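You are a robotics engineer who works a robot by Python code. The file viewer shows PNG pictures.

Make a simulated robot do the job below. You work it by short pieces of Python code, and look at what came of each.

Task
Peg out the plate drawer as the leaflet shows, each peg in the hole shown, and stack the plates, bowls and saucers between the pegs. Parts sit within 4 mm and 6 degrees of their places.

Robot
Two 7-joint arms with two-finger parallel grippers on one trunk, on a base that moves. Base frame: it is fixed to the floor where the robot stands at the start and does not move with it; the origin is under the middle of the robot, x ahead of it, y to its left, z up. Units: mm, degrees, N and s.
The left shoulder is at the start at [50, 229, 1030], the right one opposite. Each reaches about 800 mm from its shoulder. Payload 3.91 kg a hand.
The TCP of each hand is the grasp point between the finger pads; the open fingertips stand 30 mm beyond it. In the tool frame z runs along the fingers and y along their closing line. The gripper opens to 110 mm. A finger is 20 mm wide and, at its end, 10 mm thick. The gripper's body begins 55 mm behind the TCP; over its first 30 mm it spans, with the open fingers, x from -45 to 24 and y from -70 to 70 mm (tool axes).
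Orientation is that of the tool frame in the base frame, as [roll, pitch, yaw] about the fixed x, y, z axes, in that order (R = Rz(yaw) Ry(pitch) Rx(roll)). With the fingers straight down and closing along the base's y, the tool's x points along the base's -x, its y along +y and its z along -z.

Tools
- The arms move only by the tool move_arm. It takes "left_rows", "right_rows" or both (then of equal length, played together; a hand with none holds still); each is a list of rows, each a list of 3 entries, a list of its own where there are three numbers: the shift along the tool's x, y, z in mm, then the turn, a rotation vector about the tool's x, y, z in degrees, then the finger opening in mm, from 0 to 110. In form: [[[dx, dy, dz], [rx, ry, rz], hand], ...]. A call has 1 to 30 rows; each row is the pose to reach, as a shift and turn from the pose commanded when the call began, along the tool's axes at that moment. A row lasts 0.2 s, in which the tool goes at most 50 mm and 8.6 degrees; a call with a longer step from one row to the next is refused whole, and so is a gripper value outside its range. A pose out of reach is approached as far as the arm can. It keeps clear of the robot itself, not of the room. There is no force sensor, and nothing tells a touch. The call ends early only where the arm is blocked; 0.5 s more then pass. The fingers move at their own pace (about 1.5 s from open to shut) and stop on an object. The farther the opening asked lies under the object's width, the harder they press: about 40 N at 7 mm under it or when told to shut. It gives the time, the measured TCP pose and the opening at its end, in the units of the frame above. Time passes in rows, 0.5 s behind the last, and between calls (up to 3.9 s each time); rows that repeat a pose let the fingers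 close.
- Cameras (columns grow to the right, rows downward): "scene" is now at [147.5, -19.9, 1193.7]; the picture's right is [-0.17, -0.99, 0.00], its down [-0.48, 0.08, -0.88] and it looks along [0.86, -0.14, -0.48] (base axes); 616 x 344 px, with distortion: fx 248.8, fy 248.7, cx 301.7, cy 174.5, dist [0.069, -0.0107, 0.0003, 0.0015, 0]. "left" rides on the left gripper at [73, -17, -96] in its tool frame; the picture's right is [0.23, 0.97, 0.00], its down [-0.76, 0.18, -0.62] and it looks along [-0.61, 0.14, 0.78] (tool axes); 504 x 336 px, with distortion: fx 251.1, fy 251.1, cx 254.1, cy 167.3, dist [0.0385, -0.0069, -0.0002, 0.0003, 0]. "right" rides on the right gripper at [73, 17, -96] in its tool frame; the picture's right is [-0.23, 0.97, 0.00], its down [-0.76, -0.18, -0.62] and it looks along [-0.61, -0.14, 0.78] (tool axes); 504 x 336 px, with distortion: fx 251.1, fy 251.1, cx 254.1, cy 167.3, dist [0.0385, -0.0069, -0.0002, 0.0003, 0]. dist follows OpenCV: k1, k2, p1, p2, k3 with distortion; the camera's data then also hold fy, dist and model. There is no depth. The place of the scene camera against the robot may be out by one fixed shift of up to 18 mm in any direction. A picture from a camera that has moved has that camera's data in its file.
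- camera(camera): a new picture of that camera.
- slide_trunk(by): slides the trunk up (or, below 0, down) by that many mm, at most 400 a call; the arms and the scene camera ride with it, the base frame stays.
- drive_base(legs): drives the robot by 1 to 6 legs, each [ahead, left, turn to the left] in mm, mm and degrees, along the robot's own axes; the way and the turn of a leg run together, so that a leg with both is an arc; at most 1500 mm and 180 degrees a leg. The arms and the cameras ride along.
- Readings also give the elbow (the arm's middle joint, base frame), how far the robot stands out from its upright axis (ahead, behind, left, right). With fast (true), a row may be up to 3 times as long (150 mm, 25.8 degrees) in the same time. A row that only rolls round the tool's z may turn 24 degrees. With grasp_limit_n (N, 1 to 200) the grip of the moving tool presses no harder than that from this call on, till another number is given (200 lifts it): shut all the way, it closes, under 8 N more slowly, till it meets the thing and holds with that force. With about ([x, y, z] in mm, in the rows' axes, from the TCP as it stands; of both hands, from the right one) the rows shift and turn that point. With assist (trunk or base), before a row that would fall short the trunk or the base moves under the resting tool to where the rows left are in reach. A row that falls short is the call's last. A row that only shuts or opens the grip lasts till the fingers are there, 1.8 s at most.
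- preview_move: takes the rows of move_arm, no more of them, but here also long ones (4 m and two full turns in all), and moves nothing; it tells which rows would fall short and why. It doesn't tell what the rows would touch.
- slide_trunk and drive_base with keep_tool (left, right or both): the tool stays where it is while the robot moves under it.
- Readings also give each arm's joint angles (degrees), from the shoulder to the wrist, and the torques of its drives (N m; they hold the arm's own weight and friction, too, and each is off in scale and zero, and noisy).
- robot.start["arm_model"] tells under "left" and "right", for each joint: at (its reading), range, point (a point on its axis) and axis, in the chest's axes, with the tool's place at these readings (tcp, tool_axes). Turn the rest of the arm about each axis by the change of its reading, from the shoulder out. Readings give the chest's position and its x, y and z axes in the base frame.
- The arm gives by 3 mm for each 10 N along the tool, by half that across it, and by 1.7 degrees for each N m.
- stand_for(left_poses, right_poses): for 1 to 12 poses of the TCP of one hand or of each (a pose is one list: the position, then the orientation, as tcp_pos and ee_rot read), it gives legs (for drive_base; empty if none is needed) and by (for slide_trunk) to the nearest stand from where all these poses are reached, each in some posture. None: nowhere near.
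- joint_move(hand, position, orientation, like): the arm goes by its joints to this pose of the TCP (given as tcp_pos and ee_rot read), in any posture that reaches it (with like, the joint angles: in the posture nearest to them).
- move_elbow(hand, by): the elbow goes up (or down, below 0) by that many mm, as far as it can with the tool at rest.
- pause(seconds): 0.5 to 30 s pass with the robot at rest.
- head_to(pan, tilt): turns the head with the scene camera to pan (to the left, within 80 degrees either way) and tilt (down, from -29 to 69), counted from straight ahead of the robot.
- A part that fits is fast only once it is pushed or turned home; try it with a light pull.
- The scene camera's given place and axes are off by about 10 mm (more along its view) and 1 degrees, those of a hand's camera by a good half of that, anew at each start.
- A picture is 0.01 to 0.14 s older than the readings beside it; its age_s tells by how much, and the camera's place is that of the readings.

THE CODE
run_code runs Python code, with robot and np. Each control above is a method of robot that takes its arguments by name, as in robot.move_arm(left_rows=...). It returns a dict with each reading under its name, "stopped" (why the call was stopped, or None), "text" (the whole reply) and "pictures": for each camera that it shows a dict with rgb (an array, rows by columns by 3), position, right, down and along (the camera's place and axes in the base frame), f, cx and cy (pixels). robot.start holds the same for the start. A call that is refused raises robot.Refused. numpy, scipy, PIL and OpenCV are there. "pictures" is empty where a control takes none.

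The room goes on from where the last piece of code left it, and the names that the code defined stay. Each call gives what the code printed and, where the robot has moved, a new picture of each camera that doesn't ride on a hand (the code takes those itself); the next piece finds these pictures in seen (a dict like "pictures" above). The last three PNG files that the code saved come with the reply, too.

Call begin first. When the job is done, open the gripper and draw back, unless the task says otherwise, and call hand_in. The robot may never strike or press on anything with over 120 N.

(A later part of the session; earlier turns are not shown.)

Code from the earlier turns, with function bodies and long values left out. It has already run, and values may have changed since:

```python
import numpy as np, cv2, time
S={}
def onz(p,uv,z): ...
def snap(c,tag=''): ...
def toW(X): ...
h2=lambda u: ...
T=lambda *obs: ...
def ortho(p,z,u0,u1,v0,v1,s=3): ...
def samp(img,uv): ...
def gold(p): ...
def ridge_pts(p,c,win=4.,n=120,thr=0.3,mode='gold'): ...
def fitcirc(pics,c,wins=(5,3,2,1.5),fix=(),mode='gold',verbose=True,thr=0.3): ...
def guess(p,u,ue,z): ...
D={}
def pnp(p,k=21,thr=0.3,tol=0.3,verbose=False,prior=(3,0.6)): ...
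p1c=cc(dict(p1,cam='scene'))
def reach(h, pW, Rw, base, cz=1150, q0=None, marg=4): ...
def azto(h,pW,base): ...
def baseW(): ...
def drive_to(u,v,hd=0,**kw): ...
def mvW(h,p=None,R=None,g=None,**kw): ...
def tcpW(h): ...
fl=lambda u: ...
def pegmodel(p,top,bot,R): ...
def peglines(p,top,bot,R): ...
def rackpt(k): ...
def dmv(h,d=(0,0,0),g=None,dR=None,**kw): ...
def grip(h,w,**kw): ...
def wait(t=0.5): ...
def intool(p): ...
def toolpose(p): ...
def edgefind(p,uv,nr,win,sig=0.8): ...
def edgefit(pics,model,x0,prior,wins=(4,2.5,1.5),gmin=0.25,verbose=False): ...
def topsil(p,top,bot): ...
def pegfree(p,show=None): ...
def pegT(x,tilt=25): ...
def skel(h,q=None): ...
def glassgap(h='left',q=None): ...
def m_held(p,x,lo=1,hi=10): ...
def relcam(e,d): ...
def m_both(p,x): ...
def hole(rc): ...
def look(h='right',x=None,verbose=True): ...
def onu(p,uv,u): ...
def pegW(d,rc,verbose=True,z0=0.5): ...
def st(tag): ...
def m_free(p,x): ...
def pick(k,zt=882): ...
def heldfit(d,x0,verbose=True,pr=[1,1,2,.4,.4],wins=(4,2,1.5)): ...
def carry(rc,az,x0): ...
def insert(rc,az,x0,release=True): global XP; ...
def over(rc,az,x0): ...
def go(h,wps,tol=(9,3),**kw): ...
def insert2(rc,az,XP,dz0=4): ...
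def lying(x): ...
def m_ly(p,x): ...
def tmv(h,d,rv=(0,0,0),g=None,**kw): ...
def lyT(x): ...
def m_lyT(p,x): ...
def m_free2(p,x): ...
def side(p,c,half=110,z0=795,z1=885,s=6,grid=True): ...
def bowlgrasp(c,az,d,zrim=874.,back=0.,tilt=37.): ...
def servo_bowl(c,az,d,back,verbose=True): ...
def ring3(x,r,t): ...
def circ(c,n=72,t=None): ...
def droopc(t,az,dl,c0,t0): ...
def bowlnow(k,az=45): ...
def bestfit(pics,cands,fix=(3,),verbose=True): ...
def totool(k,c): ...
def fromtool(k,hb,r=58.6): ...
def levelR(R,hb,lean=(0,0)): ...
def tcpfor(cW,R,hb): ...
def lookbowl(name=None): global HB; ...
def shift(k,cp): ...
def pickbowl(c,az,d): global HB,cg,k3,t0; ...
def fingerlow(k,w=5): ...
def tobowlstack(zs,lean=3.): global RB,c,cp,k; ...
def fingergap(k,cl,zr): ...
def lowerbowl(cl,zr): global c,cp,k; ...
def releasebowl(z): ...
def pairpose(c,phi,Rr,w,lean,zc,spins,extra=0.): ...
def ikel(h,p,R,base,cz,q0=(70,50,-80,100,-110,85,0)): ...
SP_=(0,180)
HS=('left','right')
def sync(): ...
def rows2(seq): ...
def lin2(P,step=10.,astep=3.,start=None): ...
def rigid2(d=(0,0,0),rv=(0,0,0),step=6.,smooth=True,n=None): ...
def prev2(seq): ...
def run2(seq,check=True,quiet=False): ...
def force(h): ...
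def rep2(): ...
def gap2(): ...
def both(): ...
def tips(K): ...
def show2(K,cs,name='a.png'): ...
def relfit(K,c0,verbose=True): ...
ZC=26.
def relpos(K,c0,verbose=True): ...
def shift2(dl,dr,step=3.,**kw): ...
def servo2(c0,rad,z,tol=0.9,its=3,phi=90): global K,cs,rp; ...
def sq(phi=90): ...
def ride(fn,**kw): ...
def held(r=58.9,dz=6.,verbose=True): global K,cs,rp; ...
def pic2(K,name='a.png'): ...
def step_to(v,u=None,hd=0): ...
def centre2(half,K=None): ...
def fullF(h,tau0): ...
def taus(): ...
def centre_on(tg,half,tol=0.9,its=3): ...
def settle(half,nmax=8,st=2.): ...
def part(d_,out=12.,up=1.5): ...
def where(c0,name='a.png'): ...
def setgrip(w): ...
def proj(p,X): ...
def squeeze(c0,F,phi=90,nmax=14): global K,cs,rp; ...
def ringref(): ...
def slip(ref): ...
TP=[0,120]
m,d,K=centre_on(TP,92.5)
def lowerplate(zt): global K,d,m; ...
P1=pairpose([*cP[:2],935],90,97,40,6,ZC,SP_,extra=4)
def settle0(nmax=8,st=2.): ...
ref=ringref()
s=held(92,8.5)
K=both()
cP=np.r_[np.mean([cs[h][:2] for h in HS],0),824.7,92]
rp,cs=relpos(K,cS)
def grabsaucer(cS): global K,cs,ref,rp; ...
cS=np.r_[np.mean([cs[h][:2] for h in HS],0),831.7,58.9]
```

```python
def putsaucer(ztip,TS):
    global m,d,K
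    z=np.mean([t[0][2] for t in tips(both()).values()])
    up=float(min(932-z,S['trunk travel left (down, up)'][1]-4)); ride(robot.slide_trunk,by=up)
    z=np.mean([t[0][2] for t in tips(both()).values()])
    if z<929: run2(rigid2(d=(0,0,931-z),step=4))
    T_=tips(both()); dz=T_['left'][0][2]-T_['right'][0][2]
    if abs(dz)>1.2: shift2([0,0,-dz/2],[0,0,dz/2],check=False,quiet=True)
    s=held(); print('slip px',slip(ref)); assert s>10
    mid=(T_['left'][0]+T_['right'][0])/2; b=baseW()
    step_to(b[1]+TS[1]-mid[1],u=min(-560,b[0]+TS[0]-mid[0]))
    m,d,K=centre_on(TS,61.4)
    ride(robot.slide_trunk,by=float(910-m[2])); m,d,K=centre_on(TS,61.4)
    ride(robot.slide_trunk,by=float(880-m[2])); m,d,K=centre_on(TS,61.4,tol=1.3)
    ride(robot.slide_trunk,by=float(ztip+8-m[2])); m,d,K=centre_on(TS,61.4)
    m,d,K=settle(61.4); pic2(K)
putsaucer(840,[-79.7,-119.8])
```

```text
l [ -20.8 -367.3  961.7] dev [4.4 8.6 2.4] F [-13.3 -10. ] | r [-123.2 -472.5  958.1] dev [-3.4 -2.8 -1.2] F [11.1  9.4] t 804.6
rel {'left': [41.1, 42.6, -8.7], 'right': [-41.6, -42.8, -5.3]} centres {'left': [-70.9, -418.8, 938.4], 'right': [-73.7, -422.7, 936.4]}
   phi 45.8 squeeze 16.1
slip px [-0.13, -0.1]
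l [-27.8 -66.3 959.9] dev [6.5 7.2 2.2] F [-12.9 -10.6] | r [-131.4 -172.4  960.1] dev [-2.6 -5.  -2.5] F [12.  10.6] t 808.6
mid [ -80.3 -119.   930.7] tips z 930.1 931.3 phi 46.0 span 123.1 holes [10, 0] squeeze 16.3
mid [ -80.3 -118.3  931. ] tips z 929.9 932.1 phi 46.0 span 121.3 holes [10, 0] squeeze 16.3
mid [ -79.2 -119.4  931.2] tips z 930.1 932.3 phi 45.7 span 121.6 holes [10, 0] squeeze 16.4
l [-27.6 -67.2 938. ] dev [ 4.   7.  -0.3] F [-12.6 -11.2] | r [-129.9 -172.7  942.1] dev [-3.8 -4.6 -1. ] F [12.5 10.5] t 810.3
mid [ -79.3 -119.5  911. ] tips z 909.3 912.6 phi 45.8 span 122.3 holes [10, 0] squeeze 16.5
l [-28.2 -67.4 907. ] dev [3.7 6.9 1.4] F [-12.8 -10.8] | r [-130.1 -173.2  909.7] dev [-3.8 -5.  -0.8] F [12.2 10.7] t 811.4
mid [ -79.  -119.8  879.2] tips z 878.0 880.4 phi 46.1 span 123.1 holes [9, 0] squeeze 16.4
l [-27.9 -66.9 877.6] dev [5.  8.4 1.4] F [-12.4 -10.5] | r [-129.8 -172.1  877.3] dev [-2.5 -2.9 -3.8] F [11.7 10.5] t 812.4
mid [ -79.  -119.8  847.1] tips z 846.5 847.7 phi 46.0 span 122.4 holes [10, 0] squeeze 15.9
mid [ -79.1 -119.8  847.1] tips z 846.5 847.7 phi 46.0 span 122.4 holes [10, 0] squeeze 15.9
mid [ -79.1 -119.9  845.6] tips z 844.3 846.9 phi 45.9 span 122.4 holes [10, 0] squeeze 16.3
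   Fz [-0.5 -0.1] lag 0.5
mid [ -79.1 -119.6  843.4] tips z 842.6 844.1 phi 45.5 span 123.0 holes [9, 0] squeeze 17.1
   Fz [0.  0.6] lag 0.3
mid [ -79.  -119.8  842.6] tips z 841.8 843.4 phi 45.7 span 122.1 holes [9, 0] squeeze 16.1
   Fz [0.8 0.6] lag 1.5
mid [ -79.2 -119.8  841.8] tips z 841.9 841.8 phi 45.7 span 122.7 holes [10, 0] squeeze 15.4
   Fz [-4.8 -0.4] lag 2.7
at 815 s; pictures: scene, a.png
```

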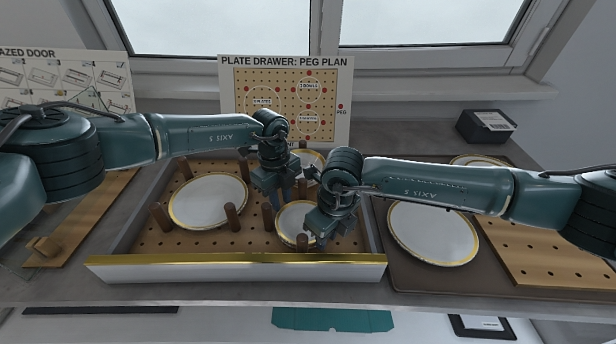

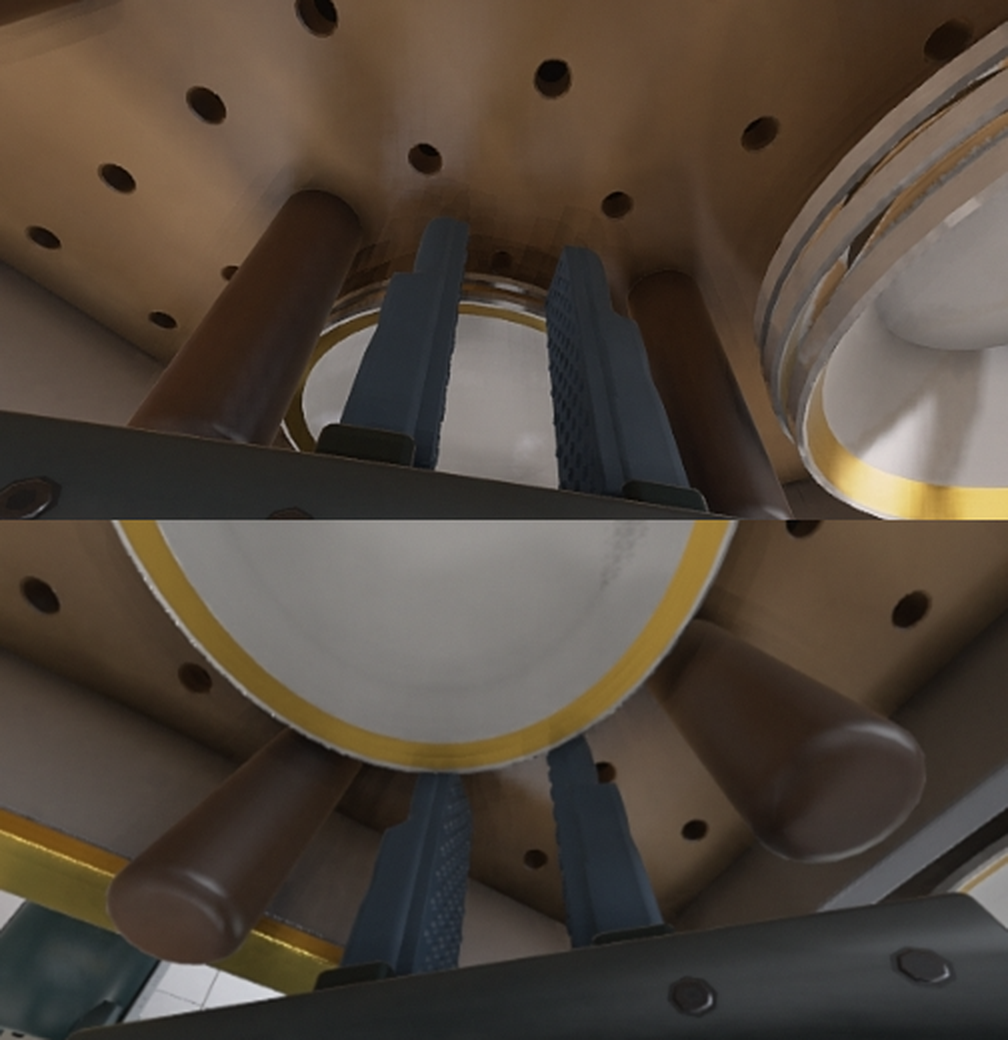

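```python
part(d,out=13,up=1); run2(rigid2(d=(0,0,20),step=6),check=False); ride(robot.slide_trunk,by=78)
cS2=where([-80,-120,847.7,58.9],'b.png')
def grabplate(cP):
    global K,rp,cs,ref
    sync(); run2(lin2(pairpose([*cP[:2],940],90,97,40,6,ZC,SP_,extra=4),step=12),quiet=True)
    ride(robot.slide_trunk,by=float(1172-S['chest position'][2])); sync()
    run2(lin2(pairpose([*cP[:2],840],90,97,40,6,ZC,SP_,extra=3.5),step=8),quiet=True)
    K=both(); rp,cs=relpos(K,cP)
    servo2(cP,97.3,-8.3,its=3)
    squeeze(cP,17); ref=ringref()
    ride(robot.slide_trunk,by=8); s=held(92,8.5); print('slip px',slip(ref)); assert s>13
    show2(K,{h:[cs[h]] for h in HS})
sync(); run2(rigid2(d=(0,0,10),rv=(0,0,45),step=10))
step_to(cP[1],u=-560); setgrip(40); print(cP)
grabplate(cP)
```

```text
l [-23.1 -63.9 867.5] dev [ 0.7  2.  -1.7] F [-0.6  0.4] | r [-134.9 -177.3  873.9] dev [ 1.6  1.2 -0.2] F [-0.4  0.3] t 817.9
l [-23.2 -64.6 888.4] dev [ 0.6  1.3 -0.8] F [-0.6  0.7] | r [-135.6 -176.8  893.9] dev [ 0.8  1.7 -0.2] F [0.4 0.6] t 819.3
l [-25.  -63.6 964.9] dev [-2.4  3.3  0.2] F [-0.8  0.7] | r [-134.7 -177.6  971. ] dev [0.5 1.9 1.4] F [-0.1  0.1] t 820.8
[ -80.2 -120.2  847.7   58.9] n [80] mad 0.07
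l [-79.8 -42.3 977.4] dev [ 1.6 -0.8  2.5] F [-0.1  0.4] | r [ -78.9 -200.4  980.5] dev [-0.5 -0.7 -0.5] F [-0.3  0.6] t 824.4
l [ -72.  -336.   977.9] dev [ 2.5 -2.7  3.1] F [-0.2  0.6] | r [ -71.  -492.9  981.5] dev [ 1.6 -1.3  0.6] F [-0.2  0.6] t 827.8
[ -71.1 -419.2  824.7   92. ]
l [ -70.6 -307.7  865.2] dev [-0.2  2.2 -1.2] F [0.6 0.4] | r [ -71.6 -530.4  865.9] dev [-1.3  2.6 -0.5] F [0.5 0.7] t 832.0
rel {'left': [1.9, 100.7, 9.3], 'right': [1.7, -95.0, 9.9]} centres {'left': [-73.7, -421.8, 825.0], 'right': [-74.3, -421.9, 824.3]}
l [ -72.3 -310.9  845.6] dev [ 0.7  0.7 -1.7] F [0.6 0.4] | r [ -72.9 -532.8  844.6] dev [-0.  -0.3 -2. ] F [0.4 0.5] t 834.6
rel {'left': [0.4, 97.2, -9.1], 'right': [0.1, -97.6, -8.9]} centres {'left': [-73.7, -422.3, 824.6], 'right': [-73.1, -420.7, 824.6]}
rel {'left': [0.5, 93.2, -9.0], 'right': [0.7, -91.6, -9.1]} centres {'left': [-74.4, -423.8, 825.3], 'right': [-74.9, -422.4, 824.3]}
l [ -71.6 -317.5  845.9] dev [ 1.4  8.2 -1.4] F [ -0.  -15.8] | r [ -72.2 -528.1  845. ] dev [ 0.6 -9.6 -1.6] F [ 1.8 17.9] t 839.6
squeeze 16.8
l [ -71.9 -317.8  851.5] dev [-1.4  7.9  0.2] F [ -2.6 -15.5] | r [ -71.  -526.9  849.6] dev [-0.7 -8.4 -1. ] F [-0.7 17.5] t 840.5
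rel {'left': [0.1, 93.2, -9.1], 'right': [1.0, -91.7, -9.3]} centres {'left': [-72.8, -423.2, 829.5], 'right': [-73.5, -422.8, 830.8]}
   phi 90.1 squeeze 16.5
slip px [-0.02, 0.05]
at 840 s; pictures: scene, b.png, a.png
```

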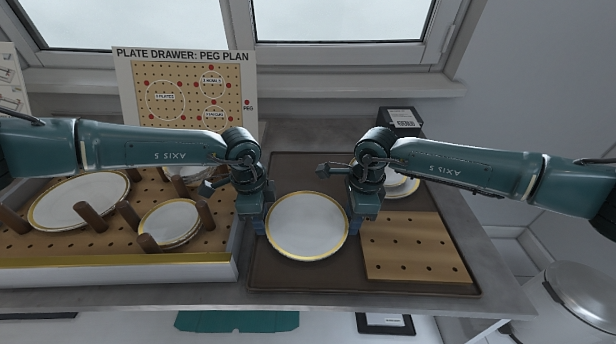

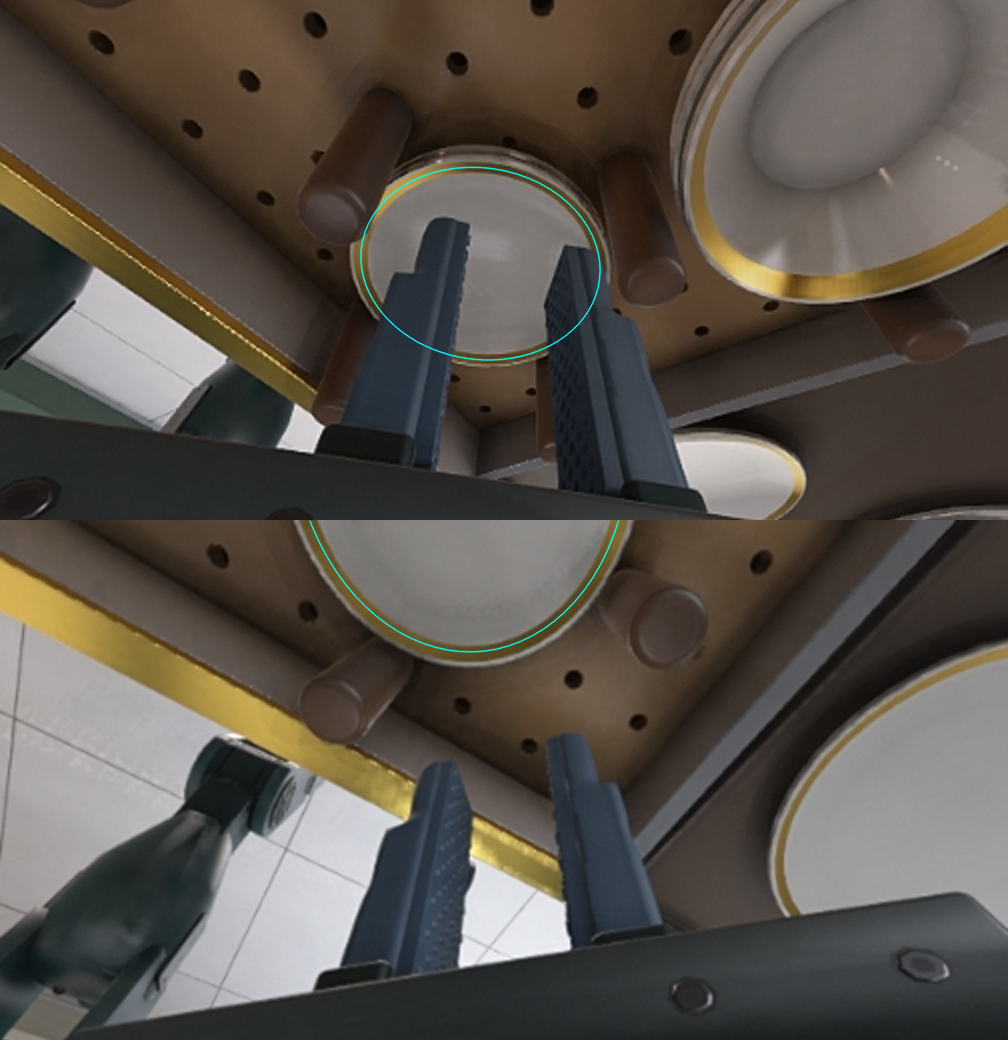

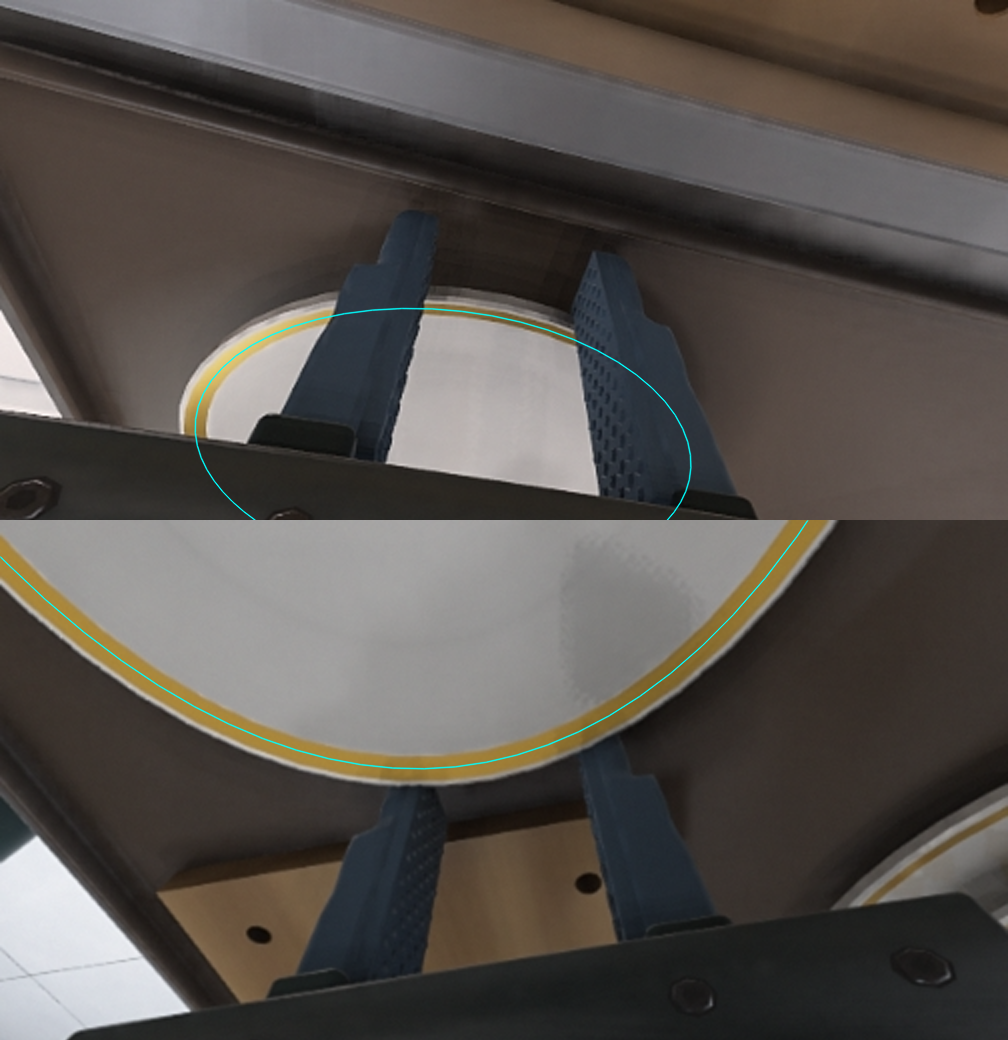

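```python
def keep(F=17.):
    s=sq()
    if abs(s-F)>2.5:
        st=np.clip((F-s)/1.9,-2,3); shift2([0,-st,0],[0,st,0],step=1,check=False,quiet=True)
    print('squeeze %.1f -> %.1f'%(s,sq()))
def putplate(ztip):
    global m,d,K
    ride(robot.slide_trunk,by=float(min(100,S['trunk travel left (down, up)'][1]-5))); z=np.mean([t[0][2] for t in tips(both()).values()])
    run2(rigid2(d=(0,0,931-z),step=4),quiet=True); s=held(92,8.5); print('slip px',slip(ref)); assert s>13
    step_to(0,u=-557); print(baseW(),glassgap())
    m,d,K=centre2(92.5); e=np.array(TP)-m[:2]
    for f in (1/3,)*3:
        run2(rigid2(d=np.r_[e*f,0],step=6),quiet=True); keep(); assert glassgap()>150
    m,d,K=centre_on(TP,92.5)
    if abs(d[2])>1.5: shift2([0,0,-d[2]/2],[0,0,d[2]/2],check=False,quiet=True)
    lowerplate(ztip)
TP=[0.4,120.2]; putplate(843)
```

```text
l [ -73.4 -316.7  948.8] dev [-3.2  8.6 -1.2] F [ -2.8 -15.6] | r [ -71.3 -528.   947.8] dev [-1.3 -9.9 -1.6] F [-1.  17.7] t 842.2
rel {'left': [-0.2, 92.2, -10.2], 'right': [0.8, -91.9, -9.5]} centres {'left': [-72.0, -423.7, 941.3], 'right': [-72.7, -422.8, 939.9]}
   phi 90.3 squeeze 16.9
slip px [-0.14, -0.41]
l [-71.2 103.  962.9] dev [-0.9  8.2  1.3] F [ -1.9 -16. ] | r [ -68.2 -106.5  959.8] dev [-0.7 -8.6 -1.2] F [-0.6 18.1] t 847.8
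[-561.5    4.4    0.5] 225.0
mid [-69.8  -1.3 931.4] tips z 932.0 930.8 phi 90.9 span 185.1 holes [13, 0] squeeze 17.0
squeeze 16.3 -> 16.3
squeeze 16.0 -> 16.0
squeeze 16.1 -> 16.1
mid [  1.1 121.3 931.7] tips z 932.0 931.5 phi 91.4 span 184.9 holes [18, 10] squeeze 16.1
mid [  0.7 120.3 930.9] tips z 931.2 930.7 phi 91.4 span 184.6 holes [18, 12] squeeze 15.9
mid [  0.2 120.6 916.8] tips z 916.7 916.9 phi 91.4 span 184.8 holes [16, 9] squeeze 15.8
mid [  0.8 120.5 892.2] tips z 892.2 892.2 phi 91.7 span 184.7 holes [17, 11] squeeze 15.2
173.0
l [ -2.4 224.3 879.5] dev [-1.6  8.6 -2.2] F [ -2.3 -15. ] | r [  3.   14.9 880.1] dev [ 0.9 -8.1 -1. ] F [ 0.4 16. ] t 861.3
mid [  0.9 120.6 849.7] tips z 850.0 849.4 phi 91.5 span 183.9 holes [0, 10] squeeze 15.4
142.0
mid [  0.9 120.6 849.6] tips z 850.0 849.2 phi 91.5 span 183.9 holes [0, 10] squeeze 15.4
mid [  1.4 120.7 846.8] tips z 847.6 846.0 phi 91.5 span 184.0 holes [0, 10] squeeze 15.2
   Fz [1.1 0.9] lag -0.8
mid [  1.6 120.4 845. ] tips z 845.9 844.2 phi 91.7 span 184.3 holes [0, 9] squeeze 14.9
   Fz [-0.1  2.1] lag -0.6
mid [  0.7 120.4 843.6] tips z 844.2 843.0 phi 91.8 span 184.0 holes [0, 10] squeeze 14.9
   Fz [0.3 1.9] lag 0.0
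mid [  1.3 120.3 842.9] tips z 842.8 842.9 phi 91.6 span 184.7 holes [7, 10] squeeze 15.2
   Fz [-3.3 -1.2] lag 1.2
mid [  1.4 120.3 842.8] tips z 842.8 842.8 phi 91.5 span 184.7 holes [6, 10] squeeze 14.7
   Fz [-4.4 -6.4] lag 3.2
at 865 s; pictures: scene, a.png
```

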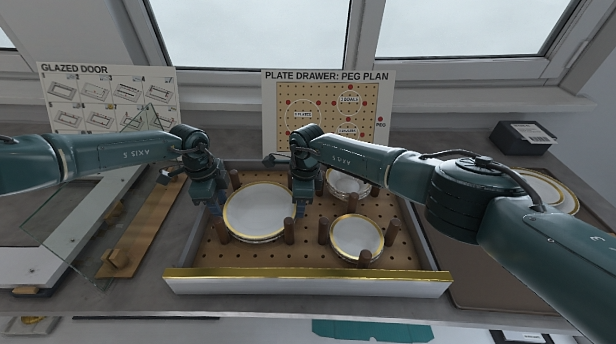

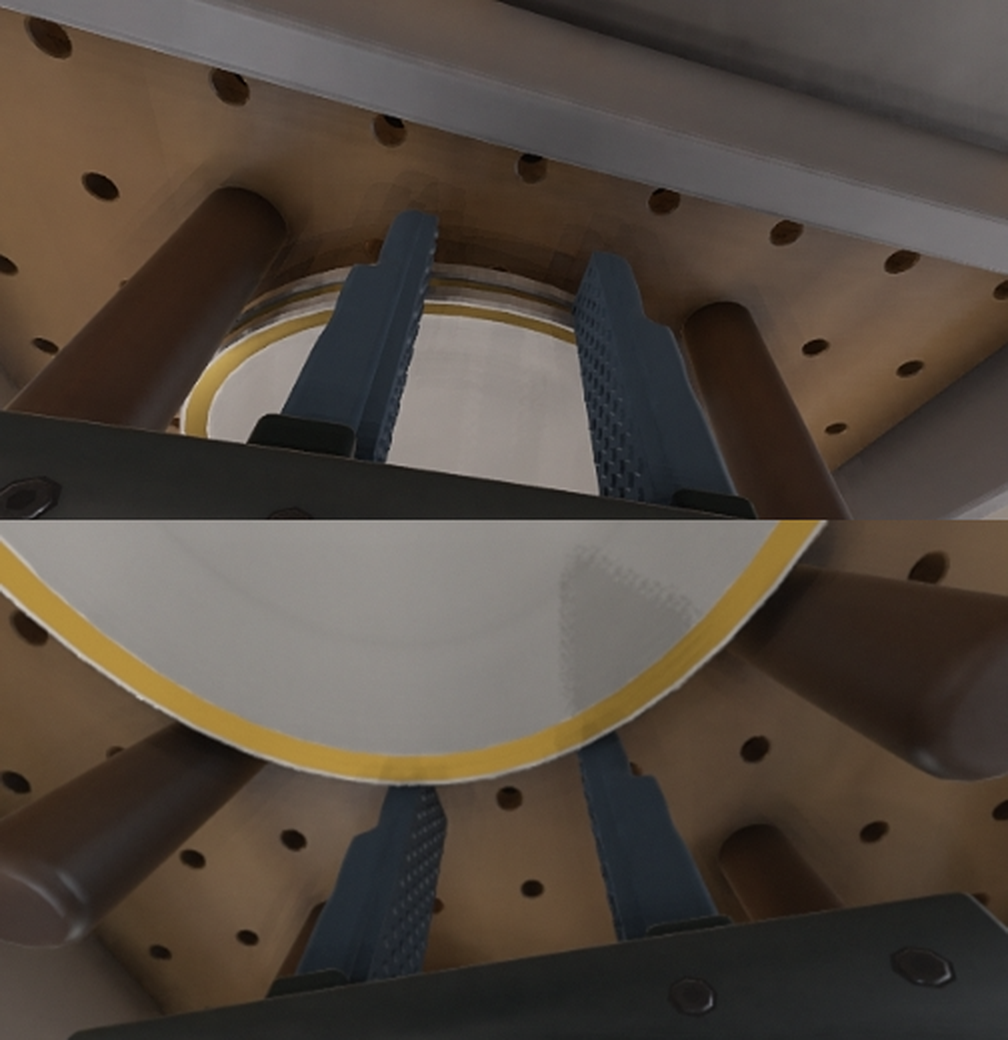

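```python
part(d,out=14.5,up=3); ride(robot.slide_trunk,by=42); run2(rigid2(d=(0,0,52),step=10),check=False)
cP2=where([0,120,851.7,92],'b.png'); print(glassgap())
print('wall foot',toW(onz(p1c,[(590,300),(615,315)],0)).round(),'bin',toW(onz(p1c,[(535,297),(500,275)],0)).round())
sync(); run2(rigid2(d=(-40,-120,10),step=14))
```

```text
l [ -3.9 231.3 873.4] dev [-2.7  1.1 -1.3] F [0.3 0.8] | r [  2.4   9.2 873.8] dev [-0.1  0.7 -0.3] F [-0.   0.4] t 867.6
l [ -3.6 231.2 914.9] dev [-2.7  0.1  1.9] F [-0.6  0.4] | r [  2.2   8.8 915.5] dev [-0.6 -0.6  3.2] F [-0.7  0.6] t 868.7
l [ -3.5 231.3 966.8] dev [-2.7  0.2  1.8] F [-0.9  0.5] | r [  2.5   8.7 967.7] dev [-0.4 -0.7  3.4] F [-0.2  0.4] t 870.6
[ -0.3 119.9 852.2  92. ] n [86, 40] mad 0.13
188.0
wall foot [[ -165. -1614.     0.]
 [ -238. -1653.     0.]] bin [[ -131. -1365.     0.]
 [   -5. -1287.     0.]]
l [-42.6 110.5 978.3] dev [ 1.  -0.8  1.5] F [-0.4  0.4] | r [ -38.5 -109.9  978.5] dev [-1.   1.5  0.8] F [0.  0.4] t 873.8
at 874 s; pictures: scene, b.png
```

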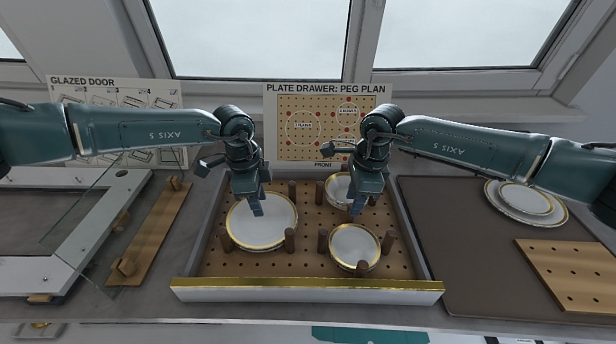

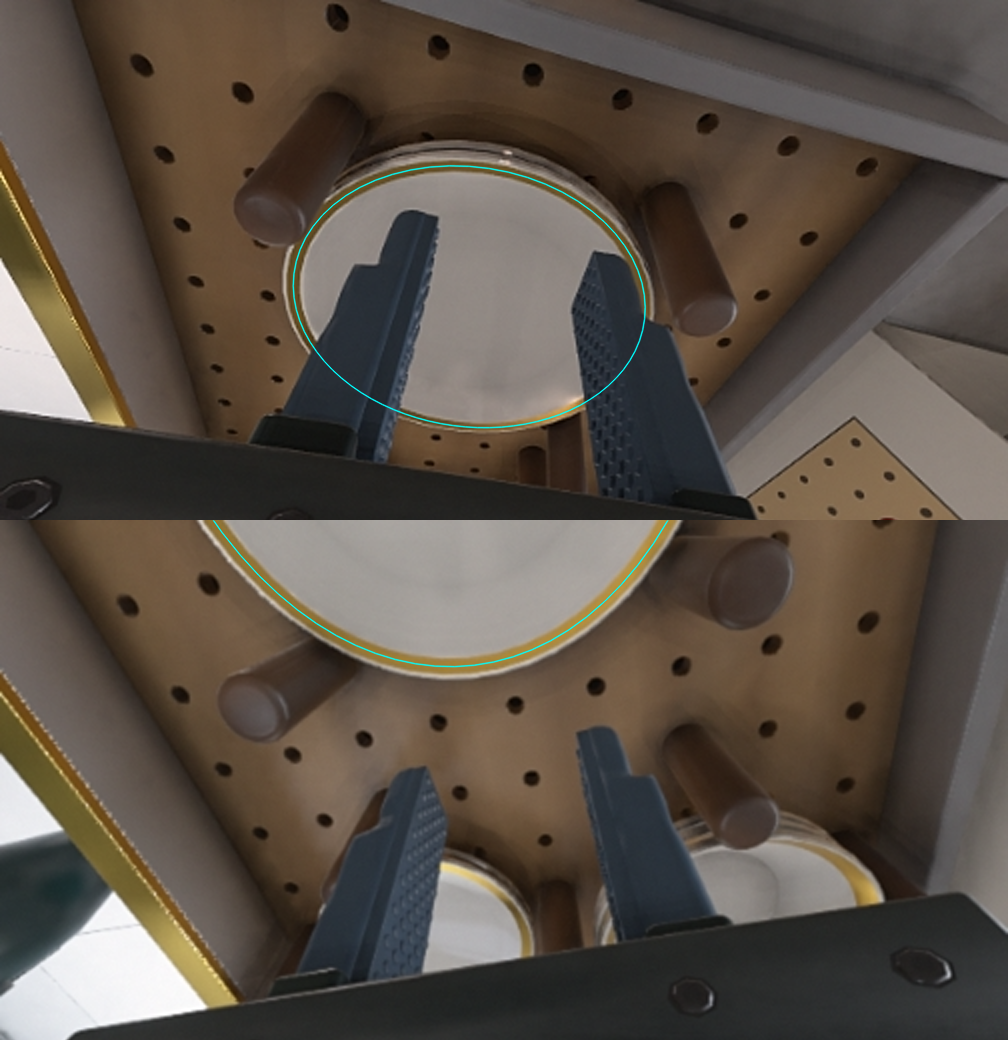

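```python
step_to(-643,u=-562); step_to(-643,u=-527); print(baseW()); sync()
cP=np.array([*D['pBR'][:2],824.7,92.])
ride(robot.slide_trunk,by=float(1213-S['chest position'][2])); sync()
run2(lin2(pairpose([*cP[:2],935],90,97,40,6,ZC,SP_,extra=4),step=12)); run2(lin2(pairpose([*cP[:2],915],90,97,40,6,ZC,SP_,extra=3.5),step=12))
ride(robot.slide_trunk,by=-75); sync()
K=both(); rp,cs=relpos(K,cP); show2(K,{h:[cs[h]] for h in HS}); print(S['left_joint angles'],S['right_joint angles'],S['chest position'])
```

```text
l [ -47.9 -548.3  976. ] dev [ 1.3 -0.2 -0.1] F [-0.   0.3] | r [ -47.8 -769.8  977.3] dev [-0.5  1.   0.2] F [-0.   0.4] t 880.1
l [ -10.8 -539.2  976. ] dev [ 1.7 -1.7  0.7] F [-0.5  0.2] | r [  -7.6 -760.6  978.2] dev [-0.3 -0.4  2. ] F [-0.5  0.6] t 881.2
[-526.2 -642.7    0.4]
l [ -10.4 -537.9  915.3] dev [0.3 1.3 3.1] F [0.8 0.5] | r [  -7.2 -760.6  915.5] dev [0.2 0.  1.1] F [0.3 0.4] t 882.6
l [ 102.8 -531.7  958.3] dev [-0.3 -0.2 -1.5] F [-0.5  0.4] | r [ 101.9 -752.4  959.7] dev [-1.2  2.2 -0.1] F [0.3 0.5] t 885.2
l [ 104.1 -533.6  936.4] dev [ 1.  -1.7 -3.4] F [-0.1  0.5] | r [ 101.8 -753.8  937.9] dev [-1.3  0.3 -1.9] F [0.3 0.7] t 885.9
l [ 102.3 -533.4  863.3] dev [-0.1 -1.  -2.6] F [-0.5  0.1] | r [ 102.2 -753.5  865.5] dev [-0.2  1.  -0.4] F [0.5 0.5] t 887.5
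rel {'left': [-0.4, 96.6, 9.3], 'right': [-0.7, -97.6, 11.6]} centres {'left': [102.9, -643.2, 826.1], 'right': [102.3, -641.3, 824.2]}
[84.4, 6.1, -99.8, 32.6, -78.5, 77.2, 115.4] [79.9, 7.6, -84.0, 34.7, -94.1, 81.6, -63.3] [388.3, -509.0, 1137.9]
at 887 s; pictures: scene, a.png
```

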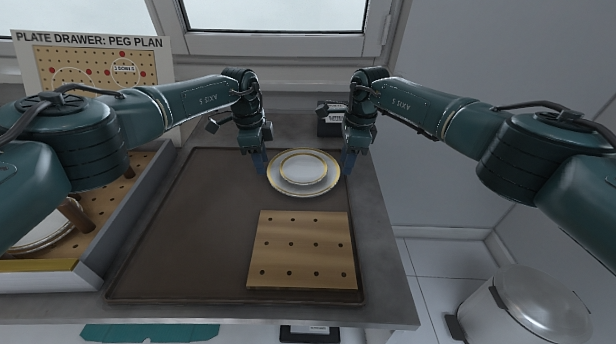

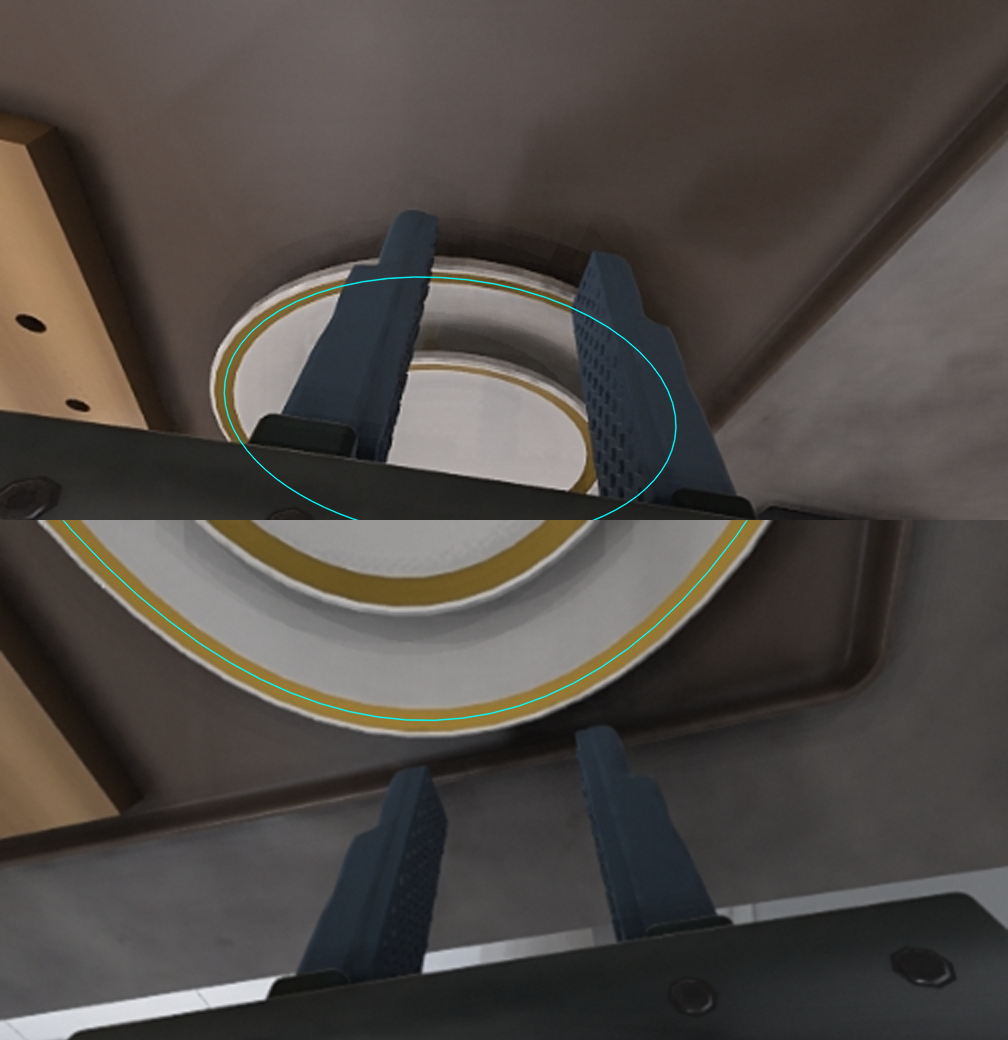

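```python
import inspect
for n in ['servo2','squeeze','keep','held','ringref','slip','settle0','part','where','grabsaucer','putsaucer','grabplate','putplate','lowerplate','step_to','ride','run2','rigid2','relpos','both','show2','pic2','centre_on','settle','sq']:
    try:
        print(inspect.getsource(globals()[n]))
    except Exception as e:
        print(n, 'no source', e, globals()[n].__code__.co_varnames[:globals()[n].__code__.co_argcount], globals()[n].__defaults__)
print(baseW(), tcpW('left'), tcpW('right'), cP)
```

```text
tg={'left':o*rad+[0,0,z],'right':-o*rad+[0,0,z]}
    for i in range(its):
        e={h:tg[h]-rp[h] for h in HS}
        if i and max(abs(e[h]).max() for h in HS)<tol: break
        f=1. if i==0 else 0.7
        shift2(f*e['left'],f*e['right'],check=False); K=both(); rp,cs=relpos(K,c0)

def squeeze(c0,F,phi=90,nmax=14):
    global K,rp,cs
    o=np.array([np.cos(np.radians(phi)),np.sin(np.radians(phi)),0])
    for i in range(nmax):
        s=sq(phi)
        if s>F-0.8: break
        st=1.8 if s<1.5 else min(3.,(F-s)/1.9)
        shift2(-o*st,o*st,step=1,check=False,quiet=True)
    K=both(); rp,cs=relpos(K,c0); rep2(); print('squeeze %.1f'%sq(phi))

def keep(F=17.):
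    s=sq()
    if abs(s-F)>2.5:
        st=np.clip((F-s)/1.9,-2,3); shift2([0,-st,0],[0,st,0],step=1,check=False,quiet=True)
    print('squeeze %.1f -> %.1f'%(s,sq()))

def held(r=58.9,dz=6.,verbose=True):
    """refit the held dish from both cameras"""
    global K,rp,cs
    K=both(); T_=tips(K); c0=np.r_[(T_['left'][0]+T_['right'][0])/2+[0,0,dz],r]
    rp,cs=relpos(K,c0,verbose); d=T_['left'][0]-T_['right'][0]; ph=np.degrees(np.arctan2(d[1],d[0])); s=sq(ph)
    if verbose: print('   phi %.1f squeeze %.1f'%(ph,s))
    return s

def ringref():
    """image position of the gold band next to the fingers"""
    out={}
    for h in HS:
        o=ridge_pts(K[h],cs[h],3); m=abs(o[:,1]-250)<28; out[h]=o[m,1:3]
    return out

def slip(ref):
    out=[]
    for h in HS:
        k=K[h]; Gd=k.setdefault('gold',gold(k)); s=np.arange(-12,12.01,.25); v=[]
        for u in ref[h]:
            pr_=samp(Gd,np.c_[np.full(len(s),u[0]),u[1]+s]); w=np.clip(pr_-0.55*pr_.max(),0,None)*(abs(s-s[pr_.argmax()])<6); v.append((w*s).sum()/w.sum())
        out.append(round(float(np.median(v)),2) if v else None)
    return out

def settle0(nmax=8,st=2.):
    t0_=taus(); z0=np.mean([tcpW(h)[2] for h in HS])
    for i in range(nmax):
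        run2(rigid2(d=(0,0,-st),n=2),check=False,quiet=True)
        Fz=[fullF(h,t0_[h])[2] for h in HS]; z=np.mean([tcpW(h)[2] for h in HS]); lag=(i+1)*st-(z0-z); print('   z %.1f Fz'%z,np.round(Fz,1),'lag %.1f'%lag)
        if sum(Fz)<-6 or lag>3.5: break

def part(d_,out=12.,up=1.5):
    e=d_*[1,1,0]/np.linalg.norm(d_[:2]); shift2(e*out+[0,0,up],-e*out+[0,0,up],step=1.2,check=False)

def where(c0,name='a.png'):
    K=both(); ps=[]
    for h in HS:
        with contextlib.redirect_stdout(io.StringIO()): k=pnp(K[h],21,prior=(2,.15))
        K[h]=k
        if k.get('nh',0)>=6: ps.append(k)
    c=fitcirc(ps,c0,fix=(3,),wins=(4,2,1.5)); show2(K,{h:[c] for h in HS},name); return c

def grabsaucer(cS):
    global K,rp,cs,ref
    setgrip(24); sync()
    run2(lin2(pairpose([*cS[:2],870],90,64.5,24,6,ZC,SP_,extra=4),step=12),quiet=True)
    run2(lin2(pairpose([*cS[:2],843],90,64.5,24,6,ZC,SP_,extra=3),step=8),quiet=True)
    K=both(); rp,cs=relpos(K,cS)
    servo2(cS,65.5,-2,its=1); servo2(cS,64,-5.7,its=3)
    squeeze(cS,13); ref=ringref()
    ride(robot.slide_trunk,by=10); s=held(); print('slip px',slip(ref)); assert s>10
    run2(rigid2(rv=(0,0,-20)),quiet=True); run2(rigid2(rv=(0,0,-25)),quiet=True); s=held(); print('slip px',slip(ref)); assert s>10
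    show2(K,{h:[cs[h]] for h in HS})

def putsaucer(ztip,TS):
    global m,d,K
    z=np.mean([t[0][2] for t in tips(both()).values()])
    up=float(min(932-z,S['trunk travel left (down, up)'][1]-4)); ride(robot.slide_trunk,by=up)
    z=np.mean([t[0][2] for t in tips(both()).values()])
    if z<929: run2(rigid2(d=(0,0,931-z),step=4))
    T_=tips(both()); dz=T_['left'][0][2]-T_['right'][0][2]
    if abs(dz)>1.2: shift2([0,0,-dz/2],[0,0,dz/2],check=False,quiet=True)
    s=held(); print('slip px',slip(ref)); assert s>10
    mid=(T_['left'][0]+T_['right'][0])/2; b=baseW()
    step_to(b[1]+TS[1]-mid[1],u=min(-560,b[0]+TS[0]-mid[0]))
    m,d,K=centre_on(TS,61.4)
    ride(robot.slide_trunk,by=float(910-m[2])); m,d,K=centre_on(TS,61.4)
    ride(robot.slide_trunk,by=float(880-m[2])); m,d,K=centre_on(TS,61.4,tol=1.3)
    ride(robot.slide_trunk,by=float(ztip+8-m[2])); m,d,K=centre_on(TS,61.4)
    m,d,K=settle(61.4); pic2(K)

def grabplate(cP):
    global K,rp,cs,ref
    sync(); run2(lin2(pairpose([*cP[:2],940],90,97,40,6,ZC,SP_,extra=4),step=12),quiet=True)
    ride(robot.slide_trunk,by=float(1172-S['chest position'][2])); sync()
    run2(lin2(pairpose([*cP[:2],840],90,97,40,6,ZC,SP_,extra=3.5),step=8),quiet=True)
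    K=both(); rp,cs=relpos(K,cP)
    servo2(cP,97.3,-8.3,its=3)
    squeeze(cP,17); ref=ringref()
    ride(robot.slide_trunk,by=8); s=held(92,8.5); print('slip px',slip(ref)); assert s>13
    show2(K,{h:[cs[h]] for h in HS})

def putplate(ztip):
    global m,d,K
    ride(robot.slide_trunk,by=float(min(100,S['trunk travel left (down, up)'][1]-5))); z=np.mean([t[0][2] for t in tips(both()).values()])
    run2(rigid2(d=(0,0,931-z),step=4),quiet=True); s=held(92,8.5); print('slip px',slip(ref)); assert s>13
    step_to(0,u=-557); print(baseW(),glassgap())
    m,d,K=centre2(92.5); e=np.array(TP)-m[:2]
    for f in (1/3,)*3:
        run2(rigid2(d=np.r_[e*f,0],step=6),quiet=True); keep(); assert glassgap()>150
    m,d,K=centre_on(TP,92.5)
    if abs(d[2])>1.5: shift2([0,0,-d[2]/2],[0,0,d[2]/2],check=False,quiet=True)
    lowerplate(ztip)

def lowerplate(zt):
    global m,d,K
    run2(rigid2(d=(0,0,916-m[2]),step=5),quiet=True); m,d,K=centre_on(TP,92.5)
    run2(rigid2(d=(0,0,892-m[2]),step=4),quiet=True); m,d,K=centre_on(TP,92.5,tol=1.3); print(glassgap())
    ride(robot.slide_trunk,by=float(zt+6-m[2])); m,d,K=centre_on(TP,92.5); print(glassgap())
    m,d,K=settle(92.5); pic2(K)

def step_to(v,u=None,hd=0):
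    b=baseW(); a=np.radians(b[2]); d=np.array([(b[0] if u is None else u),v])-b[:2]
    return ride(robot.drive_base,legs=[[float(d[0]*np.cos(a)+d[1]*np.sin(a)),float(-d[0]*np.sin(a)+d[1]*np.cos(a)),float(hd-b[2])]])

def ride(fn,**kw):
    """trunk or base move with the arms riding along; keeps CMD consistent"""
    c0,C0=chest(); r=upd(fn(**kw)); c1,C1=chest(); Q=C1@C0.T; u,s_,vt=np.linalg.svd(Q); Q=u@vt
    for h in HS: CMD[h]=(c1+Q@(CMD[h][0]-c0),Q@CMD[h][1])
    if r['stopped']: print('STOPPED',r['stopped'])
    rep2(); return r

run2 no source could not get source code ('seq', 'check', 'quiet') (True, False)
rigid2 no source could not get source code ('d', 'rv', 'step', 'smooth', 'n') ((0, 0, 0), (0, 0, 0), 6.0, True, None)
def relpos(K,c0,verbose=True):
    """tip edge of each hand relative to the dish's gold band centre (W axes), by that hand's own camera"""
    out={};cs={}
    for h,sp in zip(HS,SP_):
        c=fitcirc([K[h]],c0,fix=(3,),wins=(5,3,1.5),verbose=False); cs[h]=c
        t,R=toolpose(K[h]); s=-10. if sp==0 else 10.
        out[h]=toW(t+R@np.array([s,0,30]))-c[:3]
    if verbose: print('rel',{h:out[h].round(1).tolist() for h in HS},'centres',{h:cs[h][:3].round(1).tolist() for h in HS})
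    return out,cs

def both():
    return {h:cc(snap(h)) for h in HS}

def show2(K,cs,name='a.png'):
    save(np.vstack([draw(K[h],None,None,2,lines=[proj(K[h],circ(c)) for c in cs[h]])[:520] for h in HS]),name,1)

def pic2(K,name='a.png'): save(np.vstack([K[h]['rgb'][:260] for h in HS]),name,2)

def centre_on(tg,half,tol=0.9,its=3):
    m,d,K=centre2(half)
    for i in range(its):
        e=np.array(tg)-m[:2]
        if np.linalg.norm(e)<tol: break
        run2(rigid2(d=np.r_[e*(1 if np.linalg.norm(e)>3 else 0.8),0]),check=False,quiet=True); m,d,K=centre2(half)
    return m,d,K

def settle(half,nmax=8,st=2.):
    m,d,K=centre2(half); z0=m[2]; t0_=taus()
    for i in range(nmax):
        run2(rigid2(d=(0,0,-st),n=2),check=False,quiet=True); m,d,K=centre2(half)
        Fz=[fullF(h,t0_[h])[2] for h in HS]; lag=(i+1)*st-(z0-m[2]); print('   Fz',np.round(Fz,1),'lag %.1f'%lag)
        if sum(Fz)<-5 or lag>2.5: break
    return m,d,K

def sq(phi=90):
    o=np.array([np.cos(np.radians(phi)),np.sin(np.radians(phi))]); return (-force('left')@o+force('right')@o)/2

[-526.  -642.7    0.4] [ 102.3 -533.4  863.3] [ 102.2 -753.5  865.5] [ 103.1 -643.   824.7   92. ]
at 887 s; pictures: none, as the robot has not moved
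```

```python
print(S['chest position'],S['trunk travel left (down, up)'])
servo2(cP,97.3,-8.5,its=3); squeeze(cP,17); ref=ringref(); ride(robot.slide_trunk,by=8)
s=held(92,8.5); print('slip',slip(ref)); show2(K,{h:[cs[h]] for h in HS})
```

```text
[388.3, -509.0, 1137.9] [-358.0, 145.0]
l [ 103.4 -533.   845.9] dev [ 0.6 -0.3  0.4] F [-0.3  0.1] | r [ 103.  -753.4  846.1] dev [ 0.2 -0.2  0.7] F [-0.6  2.1] t 889.3
rel {'left': [0.2, 96.8, -9.3], 'right': [0.5, -97.1, -9.3]} centres {'left': [103.4, -642.2, 825.0], 'right': [102.0, -642.8, 824.4]}
rel {'left': [0.2, 93.2, -9.0], 'right': [-0.2, -91.5, -9.1]} centres {'left': [103.5, -643.8, 825.0], 'right': [102.0, -642.8, 824.2]}
l [ 102.8 -537.7  846.4] dev [ 0.1 10.3  0.9] F [ -1.7 -17.9] | r [ 103.8 -747.9  844.6] dev [  0.9 -10.   -0.8] F [ 2.  16.4] t 895.2
squeeze 17.1
l [ 103.  -539.3  851.4] dev [0.2 9.5 2.6] F [ -2.3 -17.6] | r [ 102.8 -747.8  847.8] dev [-0.2 -9.1 -0.9] F [-0.3 17.7] t 896.1
rel {'left': [0.6, 94.5, -7.6], 'right': [0.0, -91.9, -10.1]} centres {'left': [102.3, -645.7, 828.5], 'right': [103.1, -643.5, 828.8]}
   phi 90.0 squeeze 17.7
slip [0.04, -0.39]
at 896 s; pictures: scene, a.png
```

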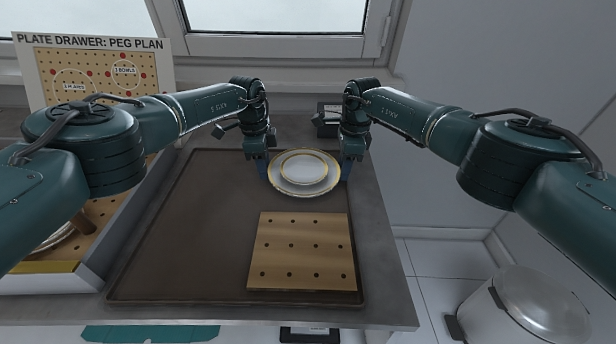

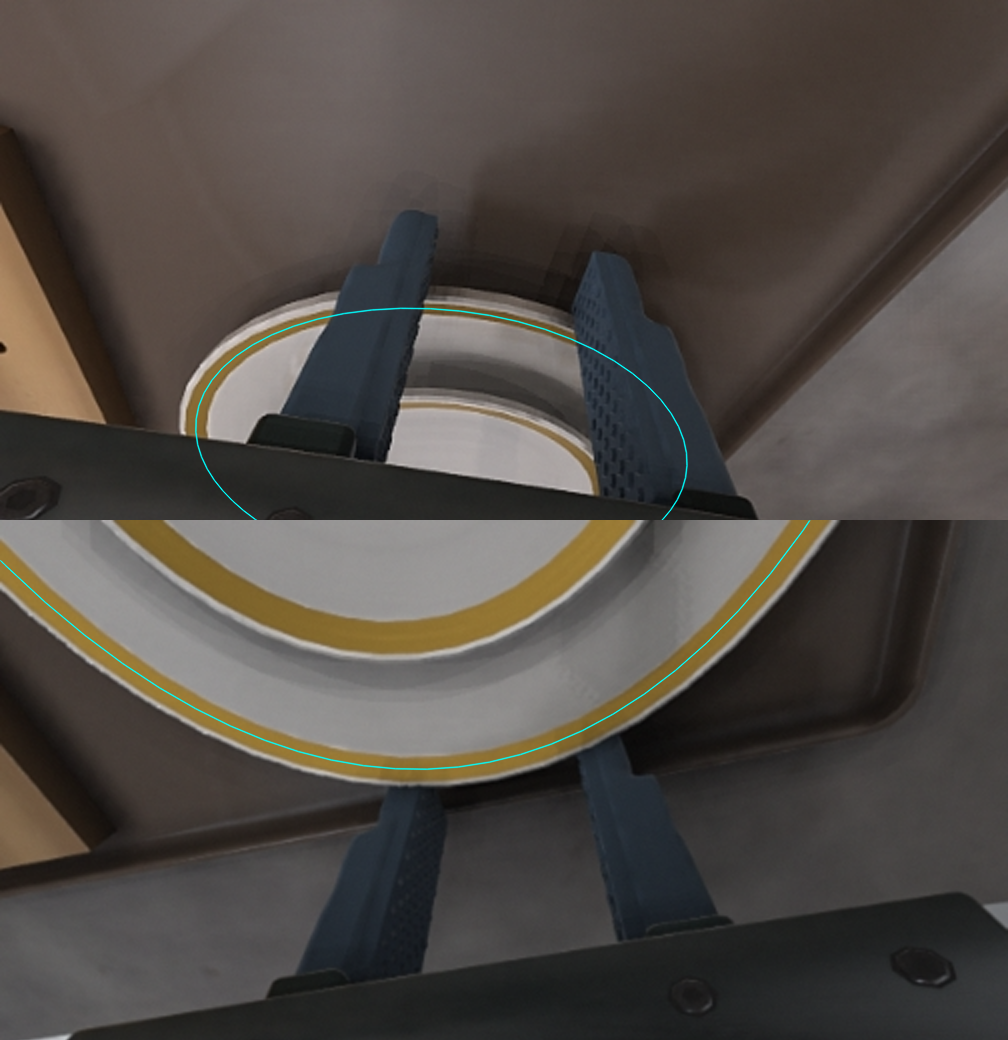

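```python
ride(robot.slide_trunk,by=22)
T_=tips(both()); dz=T_['left'][0][2]-T_['right'][0][2]; print(dz)
if abs(dz)>1.2: shift2([0,0,-dz/2],[0,0,dz/2],check=False,quiet=True)
s=held(92,8.5); print('slip',slip(ref)); assert s>13
step_to(baseW()[1],u=-562); print(baseW())
s=held(92,8.5); print('slip',slip(ref)); assert s>13
step_to(-421,u=-562); print(baseW())
s=held(92,8.5); print('slip',slip(ref)); show2(K,{h:[cs[h]] for h in HS})
```

```text
l [ 103.2 -539.3  873.2] dev [-1.8  9.4  2.2] F [ -2.9 -17.7] | r [ 104.9 -748.5  871. ] dev [-0.2 -9.9  0.1] F [-0.5 18. ] t 897.0
1.9829304726724786
rel {'left': [-0.2, 93.3, -8.9], 'right': [0.2, -91.8, -9.8]} centres {'left': [103.0, -644.0, 851.2], 'right': [102.4, -644.1, 851.7]}
   phi 90.0 squeeze 17.8
slip [0.01, -0.02]
l [  66.9 -543.3  871.3] dev [0.5 7.6 1.3] F [ -2.6 -17.8] | r [  67.2 -751.6  871.6] dev [  1.9 -10.8  -0.3] F [ 0.6 18.3] t 898.7
[-561.1 -645.6   -0.1]
rel {'left': [0.0, 92.8, -9.5], 'right': [-0.2, -91.6, -9.3]} centres {'left': [66.5, -646.8, 853.3], 'right': [66.5, -647.6, 850.0]}
   phi 90.0 squeeze 18.0
slip [-0.02, -0.05]
l [  65.7 -313.   872.4] dev [-0.4  8.9  2.1] F [ -2.9 -17.6] | r [  66.6 -523.4  871.9] dev [  1.3 -11.5  -0.3] F [ 0.3 18.2] t 907.0
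[-563.  -418.3    0. ]
rel {'left': [-0.1, 92.8, -9.4], 'right': [0.1, -91.7, -9.4]} centres {'left': [65.9, -418.2, 851.6], 'right': [64.7, -417.6, 850.7]}
   phi 90.0 squeeze 17.9
slip [0.01, -0.64]
at 907 s; pictures: scene, a.png
```

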